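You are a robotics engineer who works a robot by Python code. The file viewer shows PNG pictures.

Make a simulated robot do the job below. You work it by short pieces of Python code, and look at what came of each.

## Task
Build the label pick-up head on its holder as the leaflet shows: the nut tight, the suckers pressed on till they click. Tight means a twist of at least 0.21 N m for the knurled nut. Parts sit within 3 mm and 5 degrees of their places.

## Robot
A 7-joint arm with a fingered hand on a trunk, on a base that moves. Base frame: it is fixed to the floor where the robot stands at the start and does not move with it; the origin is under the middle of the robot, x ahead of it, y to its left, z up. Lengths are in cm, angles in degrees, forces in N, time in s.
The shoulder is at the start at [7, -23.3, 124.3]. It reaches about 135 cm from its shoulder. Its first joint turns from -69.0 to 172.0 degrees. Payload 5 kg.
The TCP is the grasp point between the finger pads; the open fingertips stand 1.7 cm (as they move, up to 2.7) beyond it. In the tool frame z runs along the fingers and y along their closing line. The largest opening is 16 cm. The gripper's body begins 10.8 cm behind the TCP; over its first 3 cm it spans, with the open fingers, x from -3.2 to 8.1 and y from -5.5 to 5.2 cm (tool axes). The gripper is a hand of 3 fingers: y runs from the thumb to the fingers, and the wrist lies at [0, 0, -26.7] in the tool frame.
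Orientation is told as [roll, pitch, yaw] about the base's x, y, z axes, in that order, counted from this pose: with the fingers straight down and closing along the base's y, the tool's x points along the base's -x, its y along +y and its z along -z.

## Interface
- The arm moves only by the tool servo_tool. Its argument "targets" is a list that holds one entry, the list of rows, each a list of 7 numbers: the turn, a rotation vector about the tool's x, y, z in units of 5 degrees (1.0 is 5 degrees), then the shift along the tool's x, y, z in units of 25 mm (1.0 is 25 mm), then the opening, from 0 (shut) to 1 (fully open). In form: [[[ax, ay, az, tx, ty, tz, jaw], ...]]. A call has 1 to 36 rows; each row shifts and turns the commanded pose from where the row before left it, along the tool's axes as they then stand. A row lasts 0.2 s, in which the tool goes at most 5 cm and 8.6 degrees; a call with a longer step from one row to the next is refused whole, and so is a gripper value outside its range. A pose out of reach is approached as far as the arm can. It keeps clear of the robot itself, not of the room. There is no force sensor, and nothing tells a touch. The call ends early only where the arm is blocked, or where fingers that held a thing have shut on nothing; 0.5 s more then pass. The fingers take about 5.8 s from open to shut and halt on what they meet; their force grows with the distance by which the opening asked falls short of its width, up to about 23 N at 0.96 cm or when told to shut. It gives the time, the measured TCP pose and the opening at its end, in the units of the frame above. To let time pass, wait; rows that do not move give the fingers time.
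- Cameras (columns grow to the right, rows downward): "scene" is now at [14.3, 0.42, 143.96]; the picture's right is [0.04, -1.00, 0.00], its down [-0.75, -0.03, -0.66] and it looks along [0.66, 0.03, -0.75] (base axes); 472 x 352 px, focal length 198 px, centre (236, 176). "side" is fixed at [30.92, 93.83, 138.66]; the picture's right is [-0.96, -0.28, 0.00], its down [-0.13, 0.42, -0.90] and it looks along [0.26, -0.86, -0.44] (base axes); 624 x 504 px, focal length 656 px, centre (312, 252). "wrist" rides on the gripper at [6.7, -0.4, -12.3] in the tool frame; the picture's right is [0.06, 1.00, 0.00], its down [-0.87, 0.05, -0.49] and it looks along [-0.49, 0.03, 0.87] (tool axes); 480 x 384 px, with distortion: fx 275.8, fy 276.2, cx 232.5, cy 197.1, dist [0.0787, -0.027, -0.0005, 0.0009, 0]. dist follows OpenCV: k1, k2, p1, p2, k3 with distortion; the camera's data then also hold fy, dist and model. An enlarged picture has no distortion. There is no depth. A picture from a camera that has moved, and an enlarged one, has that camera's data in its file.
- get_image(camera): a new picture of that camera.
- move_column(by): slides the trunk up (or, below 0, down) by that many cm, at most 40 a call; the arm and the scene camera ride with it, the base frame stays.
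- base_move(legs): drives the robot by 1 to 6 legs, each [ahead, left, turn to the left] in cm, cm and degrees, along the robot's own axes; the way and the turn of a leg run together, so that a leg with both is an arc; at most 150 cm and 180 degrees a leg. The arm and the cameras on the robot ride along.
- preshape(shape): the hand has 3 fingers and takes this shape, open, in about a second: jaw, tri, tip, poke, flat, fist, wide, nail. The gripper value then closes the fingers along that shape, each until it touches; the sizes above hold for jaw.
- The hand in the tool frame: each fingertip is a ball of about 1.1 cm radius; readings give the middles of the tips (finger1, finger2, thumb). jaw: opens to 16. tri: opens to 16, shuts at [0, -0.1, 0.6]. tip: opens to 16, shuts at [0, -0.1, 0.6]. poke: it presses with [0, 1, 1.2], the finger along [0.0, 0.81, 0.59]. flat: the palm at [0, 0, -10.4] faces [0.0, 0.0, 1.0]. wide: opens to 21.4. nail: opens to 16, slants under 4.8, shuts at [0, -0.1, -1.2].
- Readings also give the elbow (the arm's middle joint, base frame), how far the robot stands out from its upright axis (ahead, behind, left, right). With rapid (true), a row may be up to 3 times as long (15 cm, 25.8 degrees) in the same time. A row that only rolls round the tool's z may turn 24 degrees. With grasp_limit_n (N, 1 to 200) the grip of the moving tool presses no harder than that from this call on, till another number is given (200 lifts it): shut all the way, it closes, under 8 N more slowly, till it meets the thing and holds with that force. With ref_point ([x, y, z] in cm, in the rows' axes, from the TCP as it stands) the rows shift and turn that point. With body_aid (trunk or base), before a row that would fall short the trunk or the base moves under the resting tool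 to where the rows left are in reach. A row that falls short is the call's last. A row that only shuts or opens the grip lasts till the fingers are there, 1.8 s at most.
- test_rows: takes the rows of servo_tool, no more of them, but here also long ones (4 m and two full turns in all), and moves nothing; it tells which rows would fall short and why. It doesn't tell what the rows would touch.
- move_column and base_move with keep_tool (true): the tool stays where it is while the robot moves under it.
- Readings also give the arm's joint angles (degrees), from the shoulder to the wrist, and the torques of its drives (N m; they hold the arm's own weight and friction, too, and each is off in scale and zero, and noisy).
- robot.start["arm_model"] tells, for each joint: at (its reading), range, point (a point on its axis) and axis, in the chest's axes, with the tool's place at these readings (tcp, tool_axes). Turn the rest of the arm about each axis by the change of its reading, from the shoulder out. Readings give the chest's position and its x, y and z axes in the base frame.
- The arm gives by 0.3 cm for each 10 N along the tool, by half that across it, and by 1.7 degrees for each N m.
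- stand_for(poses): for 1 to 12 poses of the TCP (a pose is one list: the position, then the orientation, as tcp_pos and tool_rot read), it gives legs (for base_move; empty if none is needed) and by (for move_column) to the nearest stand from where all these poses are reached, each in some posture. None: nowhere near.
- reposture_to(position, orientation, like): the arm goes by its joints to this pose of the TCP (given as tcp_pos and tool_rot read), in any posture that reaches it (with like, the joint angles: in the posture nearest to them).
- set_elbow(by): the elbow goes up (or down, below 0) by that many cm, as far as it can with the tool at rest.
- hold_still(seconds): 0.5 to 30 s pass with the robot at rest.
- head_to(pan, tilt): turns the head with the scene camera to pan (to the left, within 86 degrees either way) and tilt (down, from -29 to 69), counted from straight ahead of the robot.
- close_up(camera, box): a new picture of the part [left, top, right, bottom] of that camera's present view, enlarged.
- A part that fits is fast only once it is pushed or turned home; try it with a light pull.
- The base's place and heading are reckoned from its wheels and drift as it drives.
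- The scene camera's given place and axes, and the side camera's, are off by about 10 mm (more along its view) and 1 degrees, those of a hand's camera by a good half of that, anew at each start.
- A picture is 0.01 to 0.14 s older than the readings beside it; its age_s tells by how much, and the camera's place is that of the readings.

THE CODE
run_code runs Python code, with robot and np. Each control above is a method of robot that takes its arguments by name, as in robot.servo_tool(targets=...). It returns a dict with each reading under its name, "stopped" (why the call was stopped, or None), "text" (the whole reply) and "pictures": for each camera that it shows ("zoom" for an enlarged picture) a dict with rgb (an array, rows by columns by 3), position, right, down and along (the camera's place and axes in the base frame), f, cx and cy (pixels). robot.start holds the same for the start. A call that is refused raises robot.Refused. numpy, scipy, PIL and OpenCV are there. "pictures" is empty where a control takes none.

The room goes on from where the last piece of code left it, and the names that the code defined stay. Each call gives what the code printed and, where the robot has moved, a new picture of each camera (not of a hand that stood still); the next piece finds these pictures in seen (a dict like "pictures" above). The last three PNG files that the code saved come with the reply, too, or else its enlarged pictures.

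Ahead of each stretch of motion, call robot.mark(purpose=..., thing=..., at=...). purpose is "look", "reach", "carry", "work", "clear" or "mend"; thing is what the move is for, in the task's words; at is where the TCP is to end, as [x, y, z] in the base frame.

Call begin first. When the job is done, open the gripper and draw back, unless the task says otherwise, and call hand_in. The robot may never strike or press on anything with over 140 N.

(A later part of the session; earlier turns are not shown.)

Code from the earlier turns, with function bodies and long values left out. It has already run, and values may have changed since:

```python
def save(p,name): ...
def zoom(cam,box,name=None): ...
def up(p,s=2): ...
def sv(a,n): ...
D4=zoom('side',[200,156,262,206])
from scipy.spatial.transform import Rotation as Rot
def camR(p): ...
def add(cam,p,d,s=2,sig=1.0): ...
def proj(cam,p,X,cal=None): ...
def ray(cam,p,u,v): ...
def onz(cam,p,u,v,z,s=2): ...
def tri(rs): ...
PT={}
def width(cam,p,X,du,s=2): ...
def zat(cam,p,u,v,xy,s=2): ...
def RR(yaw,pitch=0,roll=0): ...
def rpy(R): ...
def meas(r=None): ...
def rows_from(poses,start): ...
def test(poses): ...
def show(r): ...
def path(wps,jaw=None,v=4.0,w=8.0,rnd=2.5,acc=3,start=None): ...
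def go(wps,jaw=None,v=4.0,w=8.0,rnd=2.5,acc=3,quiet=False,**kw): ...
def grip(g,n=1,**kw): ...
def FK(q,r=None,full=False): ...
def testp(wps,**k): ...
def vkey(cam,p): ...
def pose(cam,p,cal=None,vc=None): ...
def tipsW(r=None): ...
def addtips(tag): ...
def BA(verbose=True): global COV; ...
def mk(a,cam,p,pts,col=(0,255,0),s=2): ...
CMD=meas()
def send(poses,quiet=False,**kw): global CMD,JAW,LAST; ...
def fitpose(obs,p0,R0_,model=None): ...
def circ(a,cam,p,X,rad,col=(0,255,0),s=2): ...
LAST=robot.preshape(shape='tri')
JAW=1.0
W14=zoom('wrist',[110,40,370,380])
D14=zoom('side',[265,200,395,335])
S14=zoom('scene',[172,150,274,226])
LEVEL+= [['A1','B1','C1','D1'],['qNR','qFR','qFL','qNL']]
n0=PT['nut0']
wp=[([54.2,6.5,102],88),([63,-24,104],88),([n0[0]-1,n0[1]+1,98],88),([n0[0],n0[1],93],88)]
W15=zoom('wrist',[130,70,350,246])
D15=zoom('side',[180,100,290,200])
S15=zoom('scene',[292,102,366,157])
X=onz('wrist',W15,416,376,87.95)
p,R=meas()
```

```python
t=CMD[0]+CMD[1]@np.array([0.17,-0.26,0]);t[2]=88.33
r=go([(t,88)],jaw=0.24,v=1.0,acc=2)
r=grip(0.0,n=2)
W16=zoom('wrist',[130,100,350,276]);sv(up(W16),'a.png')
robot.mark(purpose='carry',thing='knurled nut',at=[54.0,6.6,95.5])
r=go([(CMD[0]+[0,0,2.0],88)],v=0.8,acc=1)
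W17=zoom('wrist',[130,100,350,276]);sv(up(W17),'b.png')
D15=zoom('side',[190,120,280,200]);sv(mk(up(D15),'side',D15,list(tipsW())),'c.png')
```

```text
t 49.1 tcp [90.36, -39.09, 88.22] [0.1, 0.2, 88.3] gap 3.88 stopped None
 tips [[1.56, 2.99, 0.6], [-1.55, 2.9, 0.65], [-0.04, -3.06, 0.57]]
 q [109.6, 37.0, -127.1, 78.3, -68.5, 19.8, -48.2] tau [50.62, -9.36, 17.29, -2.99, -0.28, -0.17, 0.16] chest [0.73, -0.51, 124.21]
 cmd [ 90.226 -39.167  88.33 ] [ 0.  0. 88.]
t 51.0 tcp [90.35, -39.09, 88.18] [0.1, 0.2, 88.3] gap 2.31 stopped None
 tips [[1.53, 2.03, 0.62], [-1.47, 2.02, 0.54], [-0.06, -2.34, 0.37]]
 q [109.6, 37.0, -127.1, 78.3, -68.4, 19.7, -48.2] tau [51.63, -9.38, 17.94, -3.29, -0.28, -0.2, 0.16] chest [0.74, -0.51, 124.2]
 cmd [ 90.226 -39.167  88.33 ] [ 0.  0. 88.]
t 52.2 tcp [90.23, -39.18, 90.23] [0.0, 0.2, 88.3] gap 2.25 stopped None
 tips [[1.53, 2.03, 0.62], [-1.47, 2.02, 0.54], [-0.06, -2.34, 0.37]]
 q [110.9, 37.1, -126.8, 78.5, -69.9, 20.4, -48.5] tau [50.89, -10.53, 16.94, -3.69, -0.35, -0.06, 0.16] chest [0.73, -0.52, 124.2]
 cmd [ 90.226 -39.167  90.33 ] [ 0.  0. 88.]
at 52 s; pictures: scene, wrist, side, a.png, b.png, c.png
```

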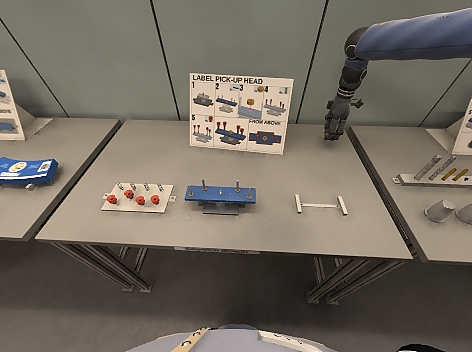

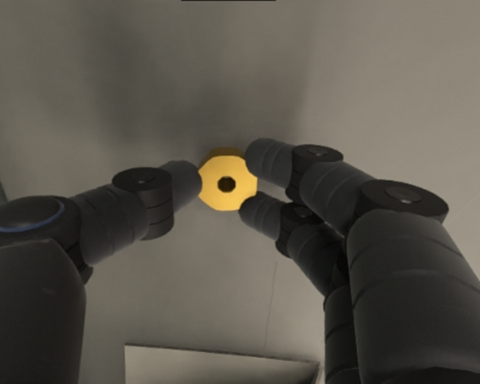

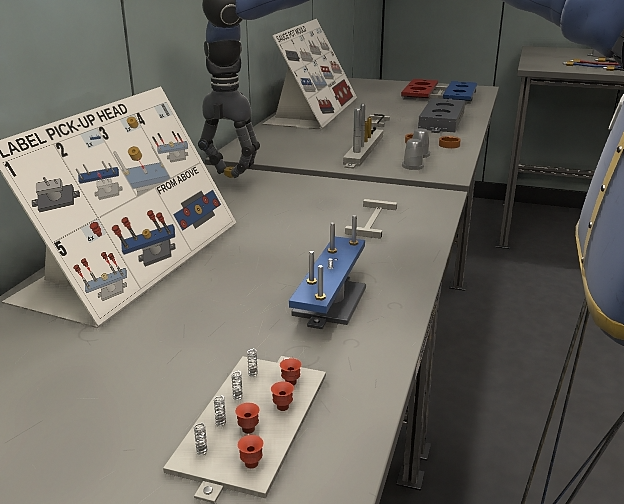

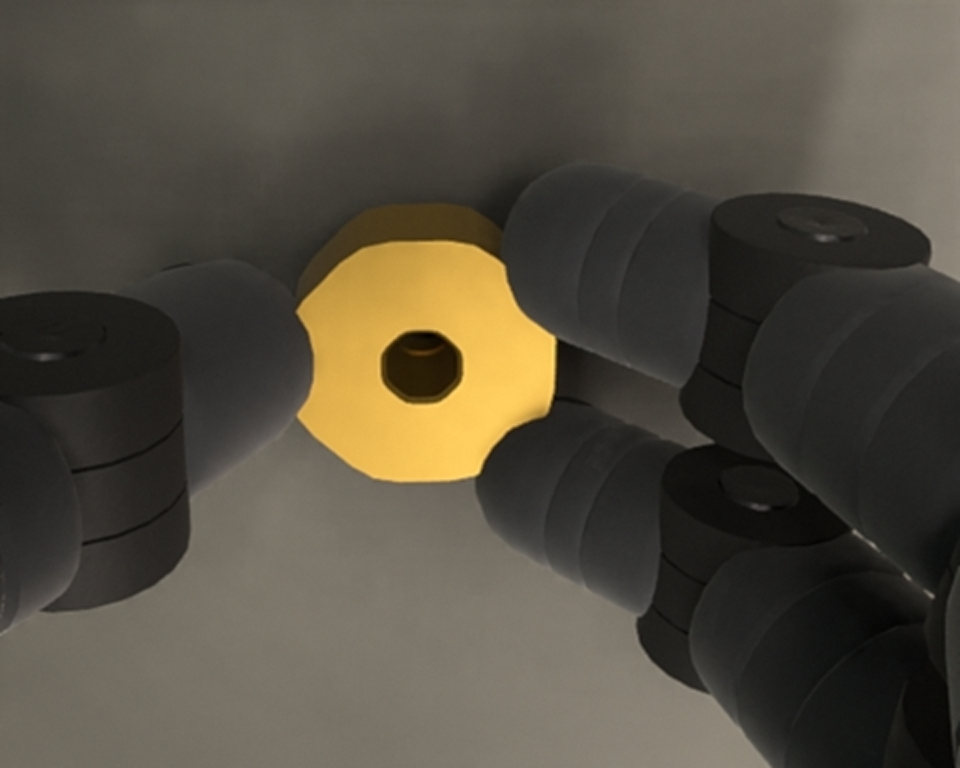

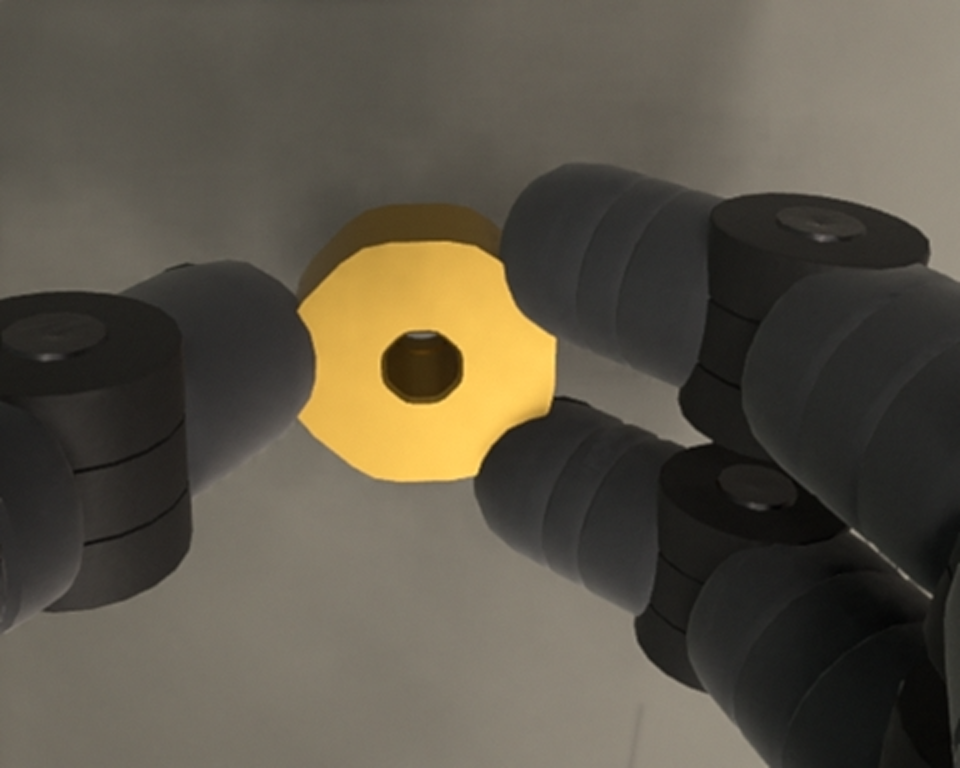

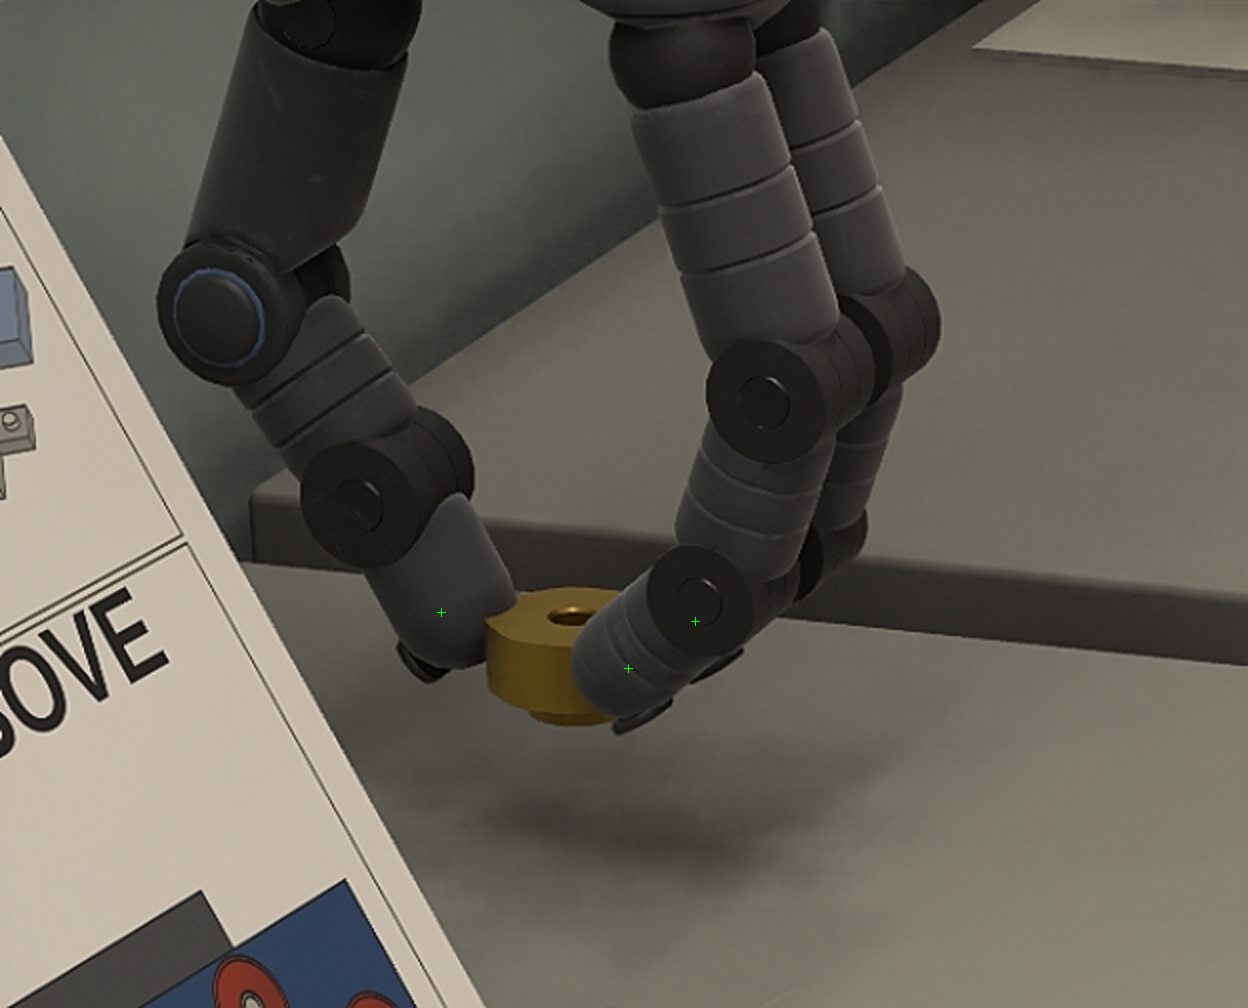

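```python
def toolpt(cam,pic,u,v,axis,val,s=2,r=None):
    p,R=meas(r);o,d=ray(cam,pic,u/s,v/s);o=R.T@(o-p);d=R.T@d;return o+d*(val-o[axis])/d[axis]
for n,uv,x in (('thDIP',(358,506),-1.25),('thPIP',(218,316),-1.35),('fDIP',(700,602),-2.62),('fPIP',(764,402),-2.75)):
    print(n,toolpt('side',D15,*uv,0,x))
print('px/cm',1/width('side',D15,meas()[0],1))
print('nut top side',toolpt('side',D15,572,615,0,0))
NUT=toolpt('wrist',W17,422.5,367.5,2,0.33);print('nut in tool',NUT, width('wrist',W17,meas()[0]+meas()[1]@NUT,268))
def seg(a,b,r,n=8): return [(np.array(a)+(np.array(b)-np.array(a))*t,r) for t in np.linspace(0,1,n)]
def handpts(o):
    P=[]
    for xs,chain,hw in (([0],[(-2.34-o,0.4,1.15),(-3.6-0.8*o,-1.95,1.17),(-6.3-0.4*o,-5.6,1.3)],1.25),([1.5,-1.5],[(2.03+o,0.6,1.05),(3.85+0.9*o,-1.2,1.07),(5.0+0.6*o,-5.4,1.2)],1.12)):
        for x0 in xs:
            for a,b in zip(chain[:-1],chain[1:]):
                for t in np.linspace(0,1,10):
                    y,z,r=np.array(a)+(np.array(b)-a)*t
                    for an in np.linspace(0,2*np.pi,16,endpoint=False):
                        for x in (-hw,0,hw): P.append([x0+x,y+r*np.cos(an),z+r*np.sin(an)])
    return np.array(P)
def clear(yaw,z,o):
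    R=RR(yaw);P=(handpts(o)-[NUT[0],NUT[1],0])@R.T+[PT['stud'][0],PT['stud'][1],z]
    return min(np.hypot(np.maximum(np.linalg.norm(P[:,:2]-PT[k][:2],axis=1)-0.39,0),np.maximum(P[:,2]-PT[k][2],0)).min() for k in ('B1','C1'))
for yaw in range(-90,271,10): print(yaw,[round(float(clear(yaw,z,o)),2) for z in (95.8,94.4) for o in (0,0.6)])
```

```text
thDIP [-1.25 -3.29 -1.94]
thPIP [-1.35  -5.775 -5.305]
fDIP [-2.62   4.034 -1.309]
fPIP [-2.75   5.522 -5.183]
px/cm 54.6189876978181
nut top side [0.    0.26  0.176]
nut in tool [0.07  0.219 0.33 ] 3.159717380738348
-90 [2.38, 2.39, 2.38, 2.39]
-80 [2.22, 2.22, 2.22, 2.22]
-70 [1.73, 1.73, 1.73, 1.73]
-60 [1.1, 1.1, 1.1, 1.1]
-50 [0.34, 0.34, 0.34, 0.34]
-40 [0.0, 0.0, 0.0, 0.0]
-30 [0.27, 0.0, 0.0, 0.0]
-20 [0.43, 0.04, 0.12, 0.0]
-10 [0.41, 0.0, 0.08, 0.0]
0 [0.14, 0.0, 0.0, 0.0]
10 [0.12, 0.0, 0.0, 0.0]
20 [0.14, 0.03, 0.01, 0.02]
30 [0.26, 0.16, 0.15, 0.15]
40 [1.05, 1.05, 1.05, 1.05]
50 [1.87, 1.87, 1.87, 1.87]
60 [2.39, 2.39, 2.39, 2.39]
70 [2.58, 2.68, 2.58, 2.68]
80 [2.81, 3.09, 2.81, 3.09]
90 [3.1, 3.46, 3.1, 3.46]
100 [2.79, 3.02, 2.79, 3.02]
110 [2.59, 2.65, 2.59, 2.65]
120 [2.33, 2.33, 2.33, 2.33]
130 [1.57, 1.57, 1.57, 1.57]
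140 [0.73, 0.72, 0.72, 0.72]
150 [0.16, 0.0, 0.0, 0.0]
160 [0.02, 0.02, 0.02, 0.02]
170 [0.23, 0.07, 0.07, 0.07]
180 [0.2, 0.0, 0.0, 0.0]
190 [0.36, 0.0, 0.02, 0.0]
200 [0.38, 0.02, 0.09, 0.0]
210 [0.18, 0.0, 0.0, 0.0]
220 [0.0, 0.0, 0.0, 0.0]
230 [0.36, 0.36, 0.36, 0.36]
240 [1.07, 1.07, 1.07, 1.07]
250 [1.66, 1.66, 1.66, 1.66]
260 [2.1, 2.1, 2.1, 2.1]
270 [2.38, 2.39, 2.38, 2.39]
at 52 s; pictures: none, as the robot has not moved
```

```python
s=PT['stud'].copy()
t=s-RR(140)@[NUT[0],NUT[1],0]+[0.12,-0.03,0]
wp=[([88,-38,97],90),([63,-22,103],112),([t[0],t[1],102.5],140),([t[0],t[1],96.3],140)]
r=go(wp,v=3.0,w=6,rnd=3,acc=4)
def views(boxw,boxd,boxs,pts,names=('a.png','b.png','c.png')):
    out=[]
    for cam,b,n in zip(('wrist','side','scene'),(boxw,boxd,boxs),names):
        if b is None: out.append(None);continue
        z=zoom(cam,b);sv(mk(up(z),cam,z,pts),n);out.append(z)
    return out
def boxat(cam,X,h):
    pic=robot.get_image(camera=cam)['pictures'][cam];u,v=proj(cam,pic,X);asp={'side':504/624,'scene':352/472,'wrist':.8}[cam]
    H,W=pic['rgb'].shape[:2];u=np.clip(u,h,W-h);v=np.clip(v,h*asp,H-h*asp)
    return [int(round(x)) for x in (u-h,v-h*asp,u+h,v+h*asp)]
p,R=meas();nw=p+R@NUT
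Wz,Dz,Sz=views([90,40,390,280],boxat('side',s+[0,0,1],45),boxat('scene',s,36),[nw,s,PT['pin'],PT['B1'],PT['C1']])
```

```text
t 59.2 tcp [54.28, 6.69, 96.18] [0.0, 0.1, 139.9] gap 2.29 stopped None
 tips [[1.53, 2.03, 0.62], [-1.53, 1.9, 0.55], [-0.06, -2.34, 0.37]]
 q [118.0, 13.1, -109.7, 124.7, -64.3, 15.0, -29.6] tau [41.2, 0.56, 16.75, -1.84, -0.46, -0.07, 0.15] chest [0.67, -0.31, 124.18]
 cmd [54.231  6.787 96.3  ] [  0.   0. 140.]
at 59 s; pictures: scene, wrist, side, a.png, b.png, c.png
```

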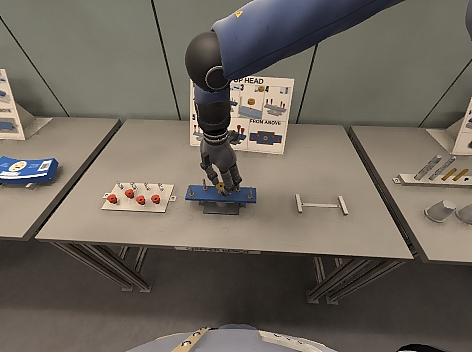

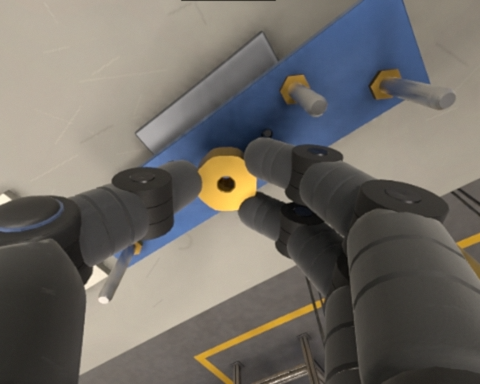

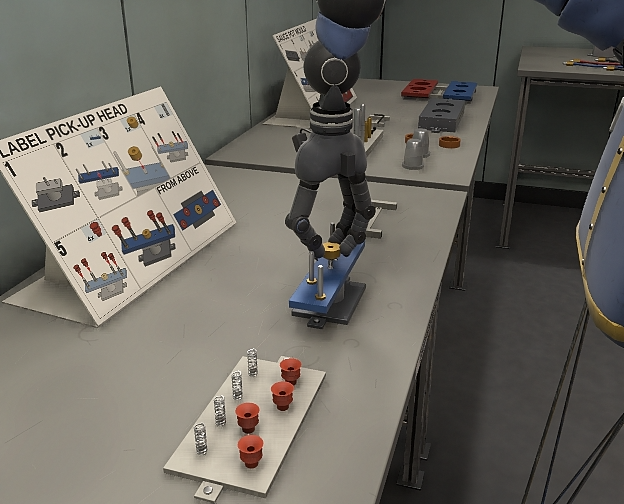

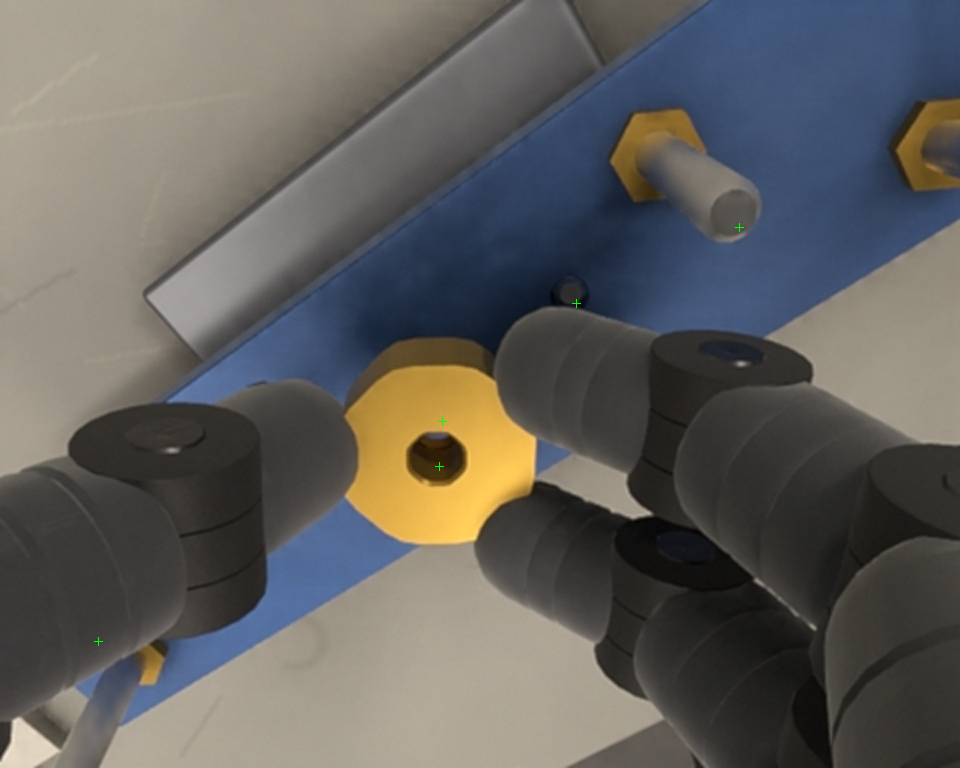

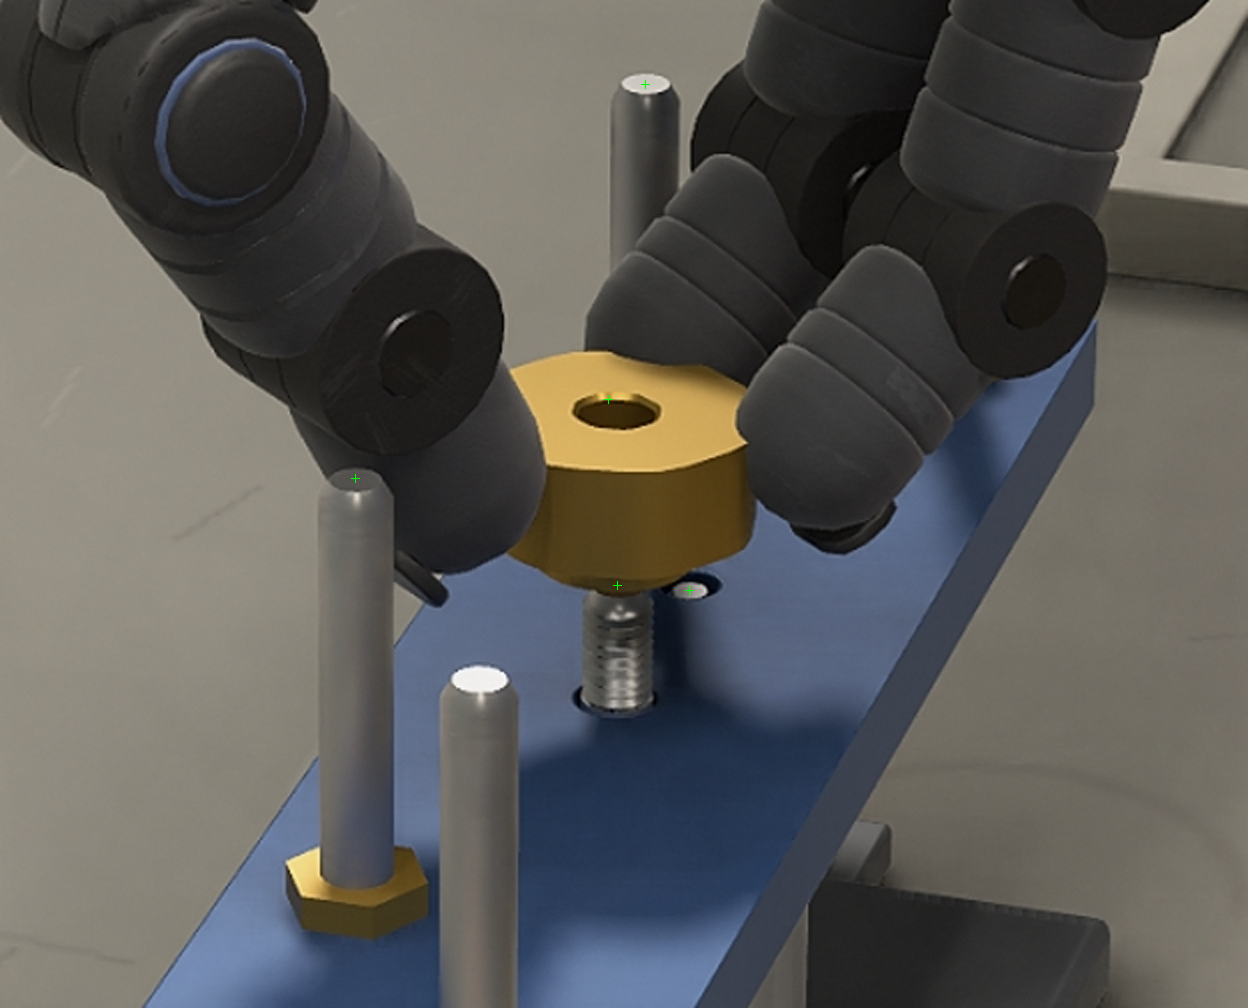

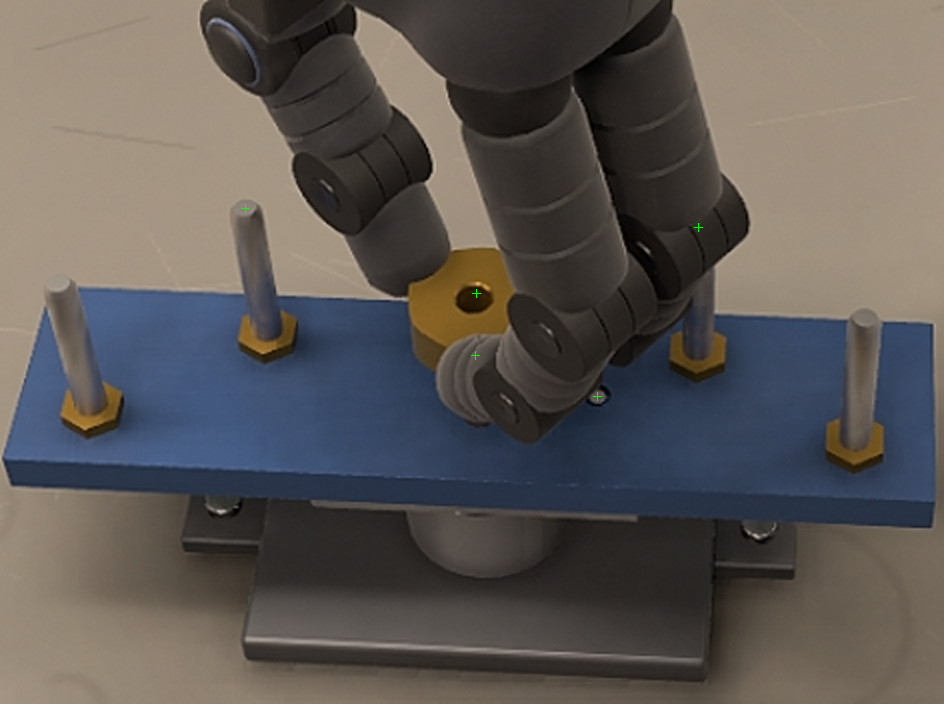

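```python
def tri2(Dz,d,Sz,s_): return tri([ray('side',Dz,d[0]/2,d[1]/2),ray('scene',Sz,s_[0]/2,s_[1]/2)])
print(tri2(Dz,(617,411),Sz,(475,297)),s)
print('pin',tri2(Dz,(690,590),Sz,(598,396)),PT['pin'])
p,R=meas()
for pic in (Wz,seen['wrist'],LAST['pictures'].get('wrist'),robot.get_image(camera='wrist')['pictures']['wrist']):
    if pic: print(R.T@(pic['position']-p),(R.T@camR(pic)).T.ravel(),pic['f'],pic['cx'],pic['cy'])
print({k:v for k,v in robot.get_image(camera='wrist').items() if k!='pictures'})
for pic,uv in ((Wz,(437,458)),(W17,(422.5,367.5))): print((uv[0]/2-pic['cx'])/pic['f'],(uv[1]/2-pic['cy'])/pic['f'],pic['position'])
```

```text
(array([54.103,  6.514, 95.762]), [np.float64(0.030565040844793754), np.float64(0.030565040844800825)]) [54.024  6.604 93.637]
pin (array([53.958,  3.6  , 92.158]), [np.float64(0.015038241433914103), np.float64(0.015038241433921096)]) [53.95   3.616 92.154]
[  6.618  -0.378 -12.068] [ 0.063  0.998  0.002 -0.87   0.056 -0.491 -0.49   0.029  0.871] 449.4 228.6 249.9
[  6.618  -0.378 -12.068] [ 0.063  0.998  0.002 -0.87   0.056 -0.491 -0.49   0.029  0.871] 275.8 232.5 197.1
[  6.618  -0.378 -12.068] [ 0.063  0.998  0.002 -0.87   0.056 -0.491 -0.49   0.029  0.871] 275.8 232.5 197.1
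{'stopped': None, 'text': 'taken', 'taken': ''}
-0.022474410324877604 -0.04650645304850914 [ 59.57   2.73 108.26]
-0.02115574580177806 -0.04568653276259467 [ 90.41 -45.83 102.58]
at 59 s; pictures: none, as the robot has not moved
```

```python
r=go([(CMD[0]+[-0.05,0.07,-0.2],140),(CMD[0]+[-0.05,0.07,-0.8],140)],v=0.2,acc=1,rnd=0.1)
bD=boxat('side',s+[0,0,1],45);bS=boxat('scene',s,36)
ax=[s+[0,0,h] for h in (0,0.5,1,1.5,2)]
Wz,Dz,Sz=views([90,40,390,280],bD,bS,ax)
```

```text
t 60.6 tcp [54.17, 6.86, 95.34] [0.0, 0.2, 139.9] gap 2.31 stopped None
 tips [[1.53, 2.03, 0.62], [-1.53, 1.9, 0.55], [-0.06, -2.34, 0.37]]
 q [117.3, 12.7, -110.0, 124.6, -64.3, 14.3, -29.5] tau [41.19, -0.3, 17.45, -2.0, 0.26, -0.46, 0.19] chest [0.66, -0.33, 124.17]
 cmd [54.181  6.857 95.5  ] [  0.   0. 140.]
at 61 s; pictures: scene, wrist, side, a.png, b.png, c.png
```

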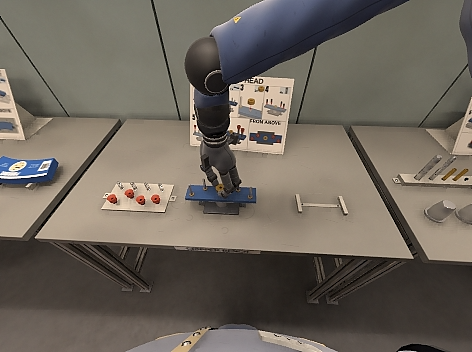

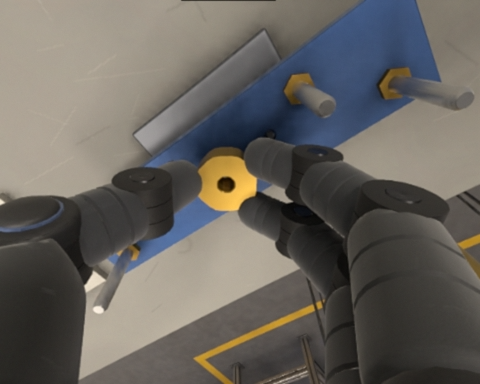

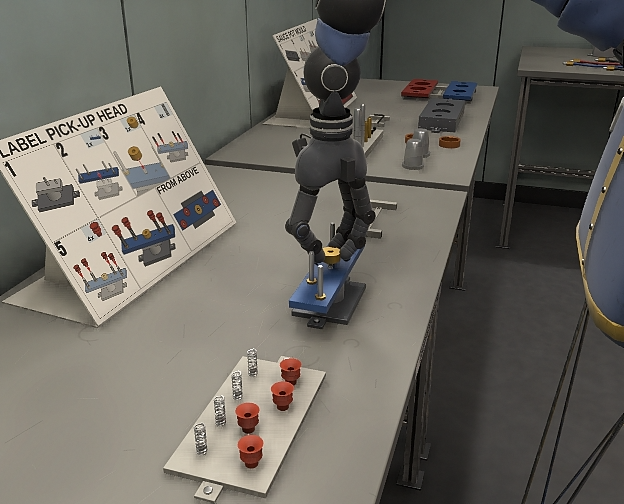

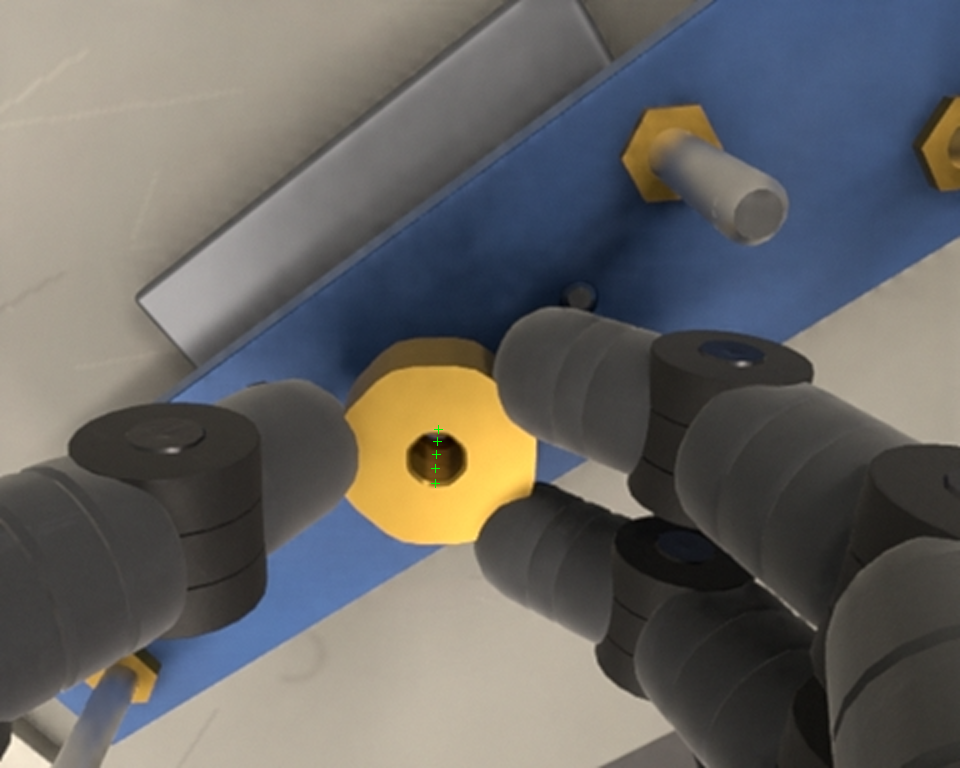

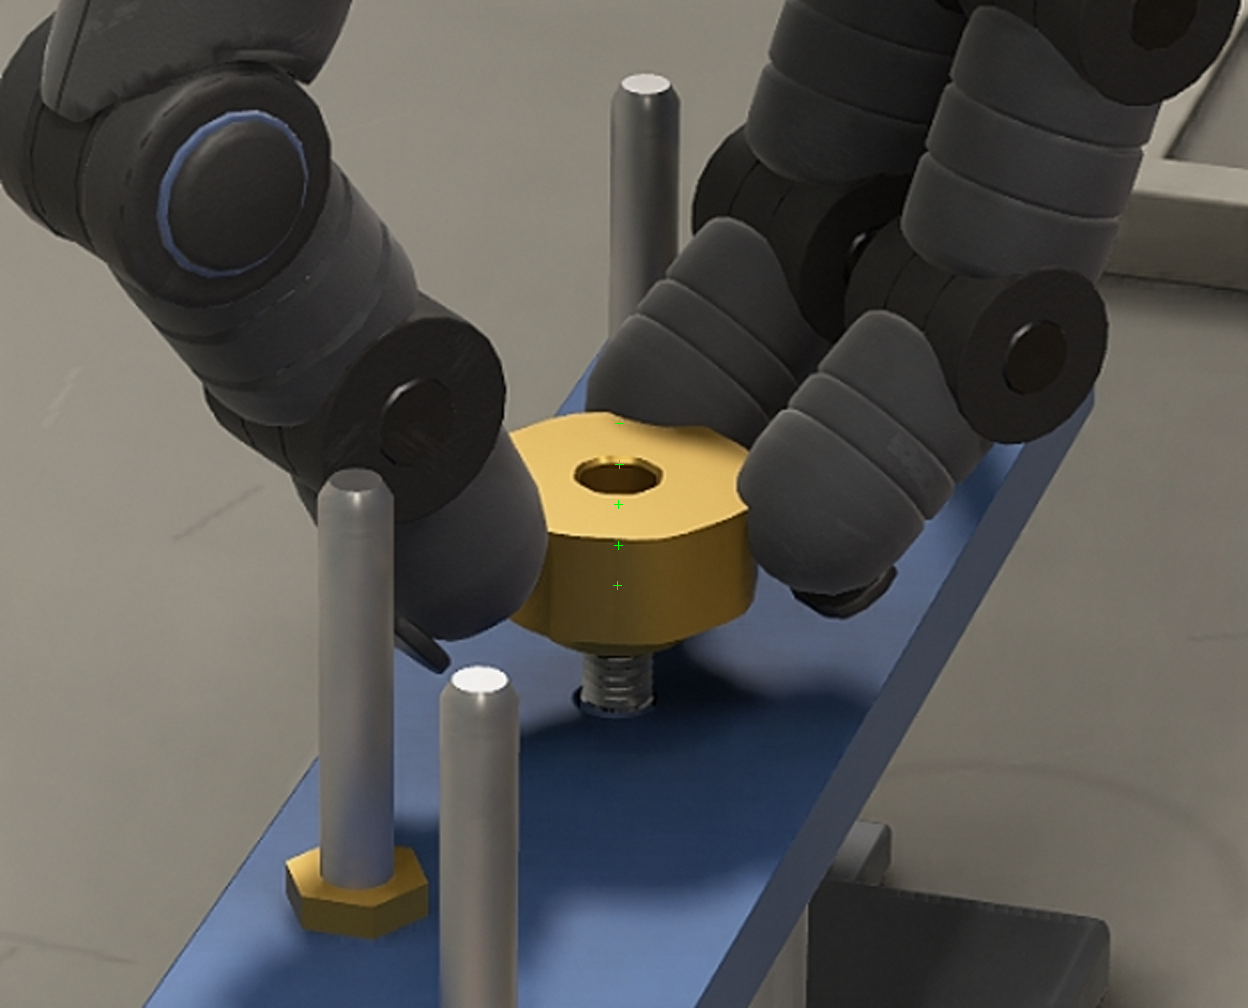

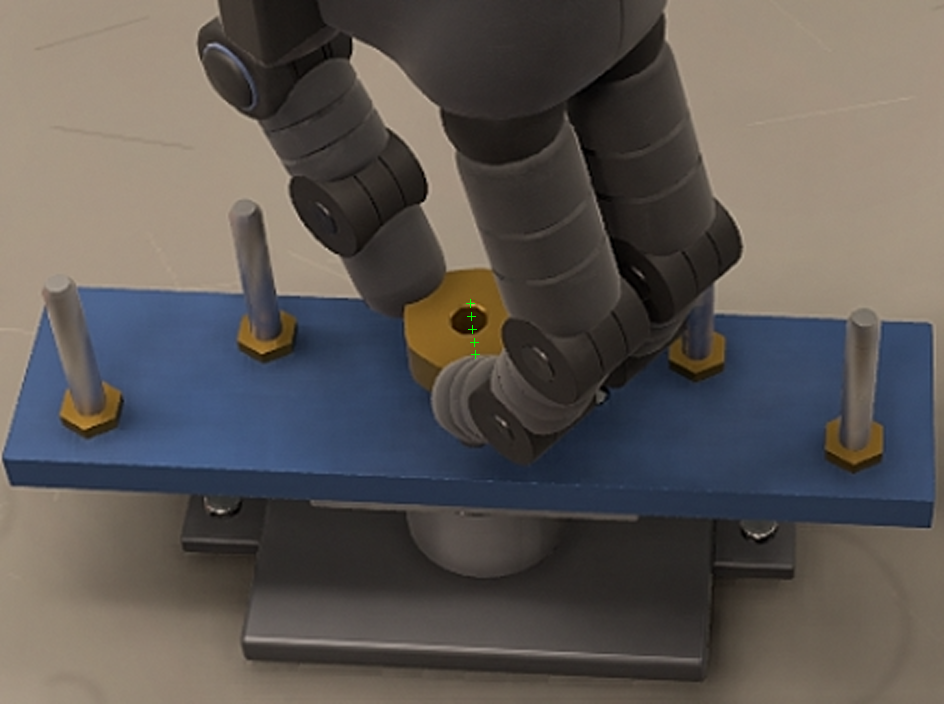

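```python
r=go([(CMD[0]+[0,-0.02,-0.7],140)],v=0.2,acc=1)
Wz,Dz,Sz=views([90,40,390,280],bD,None,ax)
```

```text
t 61.8 tcp [54.23, 6.76, 94.75] [0.1, 0.2, 139.9] gap 2.35 stopped None
 tips [[1.53, 2.03, 0.62], [-1.53, 1.9, 0.55], [-0.06, -2.34, 0.37]]
 q [117.3, 12.4, -110.7, 124.6, -63.7, 13.8, -29.4] tau [38.16, -0.93, 15.93, -1.9, 1.1, -0.58, 0.1] chest [0.63, -0.36, 124.17]
 cmd [54.181  6.837 94.8  ] [  0.   0. 140.]
at 62 s; pictures: scene, wrist, side, a.png, b.png
```

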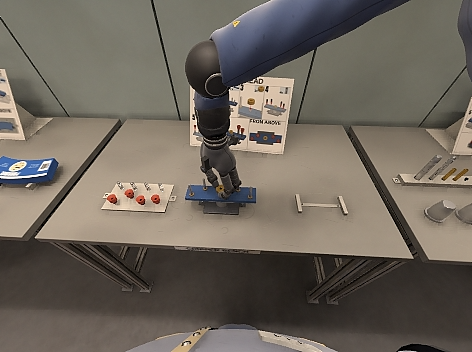

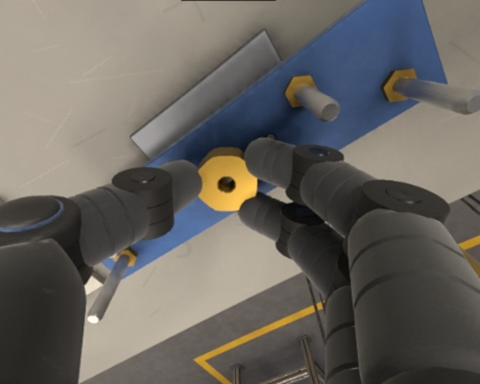

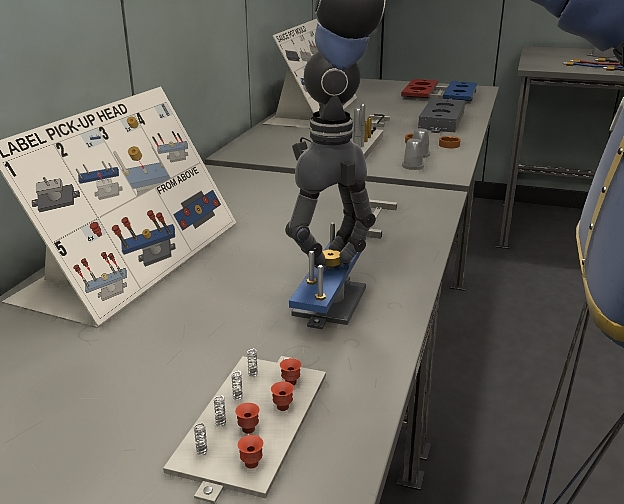

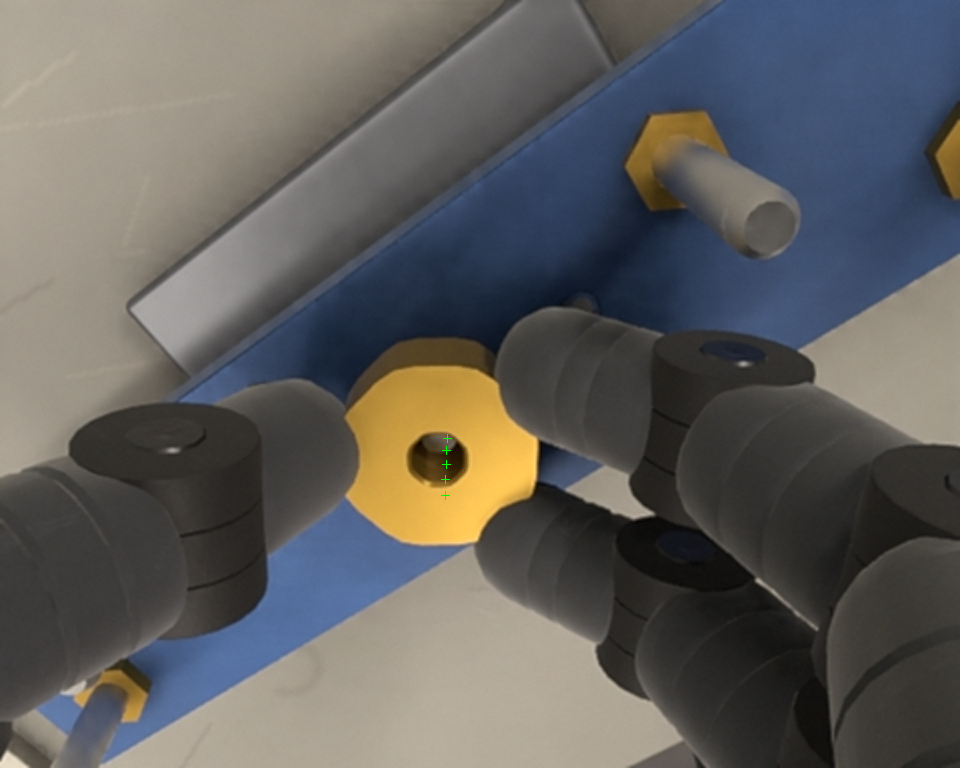

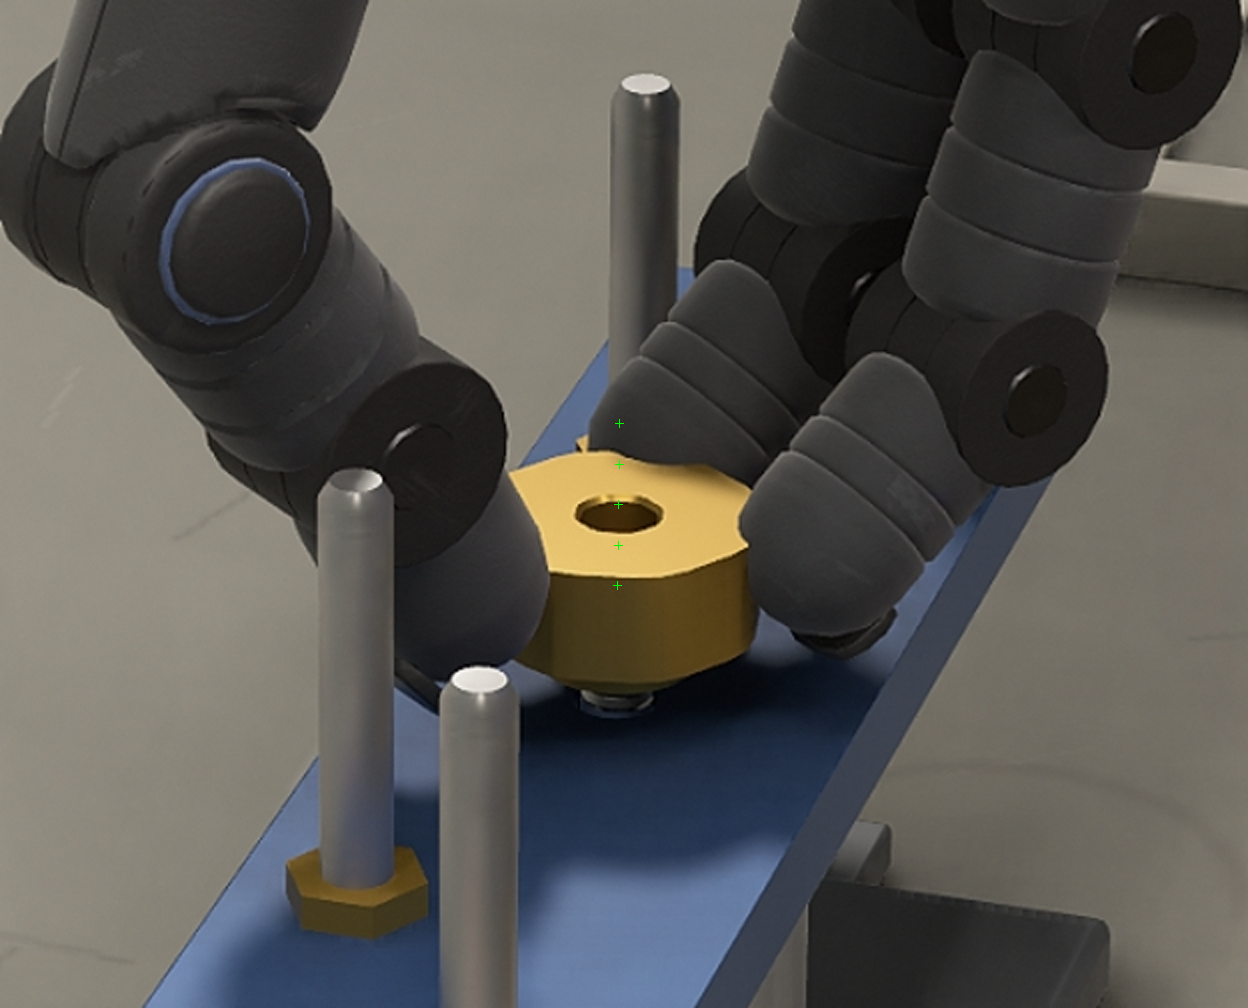

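```python
MOUNT=np.array([6.7,-0.38,-12.28]); MR=camR(dict(right=[0.062,0.998,0.0],down=[-0.870,0.054,-0.490],along=[-0.489,0.030,0.872]))
def wt(pic): return dict(position=MOUNT,R=MR,f=pic['f'],cx=pic['cx'],cy=pic['cy'])
def intool(pic,u,v,z): return onz('wrist',wt(pic),u,v,z)
print('nut in tool',intool(Wz,438,459,0.25))
def roll(deg,dz=0,ref=(0,0.15,0),step=22,jaw=None,pre=[],post=[],quiet=False,**kw):
    # deg: change of yaw (negative = clockwise seen from above)
    global CMD,LAST,JAW
    n=int(np.ceil(abs(deg)/step))+1; wts=np.ones(n);wts[0]=wts[-1]=.5;wts/=wts.sum()
    g=JAW if jaw is None else jaw
    rows=[[0,0,0,0,0,0,x] for x in pre]+[[0,0,-deg*w_/5,0,0,-dz*w_/2.5,g] for w_ in wts]+[[0,0,0,0,0,0,x] for x in post]
    r=robot.servo_tool(targets=[rows],ref_point=list(ref),**kw);LAST=r;JAW=rows[-1][-1]
    p,R=CMD;R2=R@Rot.from_euler('z',-deg,degrees=True).as_matrix();CMD=(p+R@ref-R2@ref-R[:,2]*dz,R2)
    if r['stopped']: CMD=meas()
    if not quiet or r['stopped']: show(r);print(' cmd',CMD[0],rpy(CMD[1]))
    return r
robot.mark(purpose='work',thing='knurled nut',at=[54.1,6.6,94.4])
r=roll(-102,step=13)
Wz,Dz,Sz=views([90,40,390,280],bD,bS,ax)
```

```text
nut in tool [0.222 0.199 0.25 ]
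t 64.0 tcp [54.27, 6.56, 94.74] [-0.1, -0.1, 38.1] gap 2.4 stopped None
 tips [[1.54, 1.94, 0.45], [-1.53, 1.9, 0.55], [-0.06, -2.34, 0.37]]
 q [112.5, 14.2, -105.5, 124.5, -70.0, 12.2, 71.4] tau [38.65, -2.91, 17.58, 0.41, 1.4, 0.28, 0.12] chest [0.52, -0.22, 124.25]
 cmd [54.177  6.603 94.8  ] [ 0.  0. 38.]
at 64 s; pictures: scene, wrist, side, a.png, b.png, c.png
```

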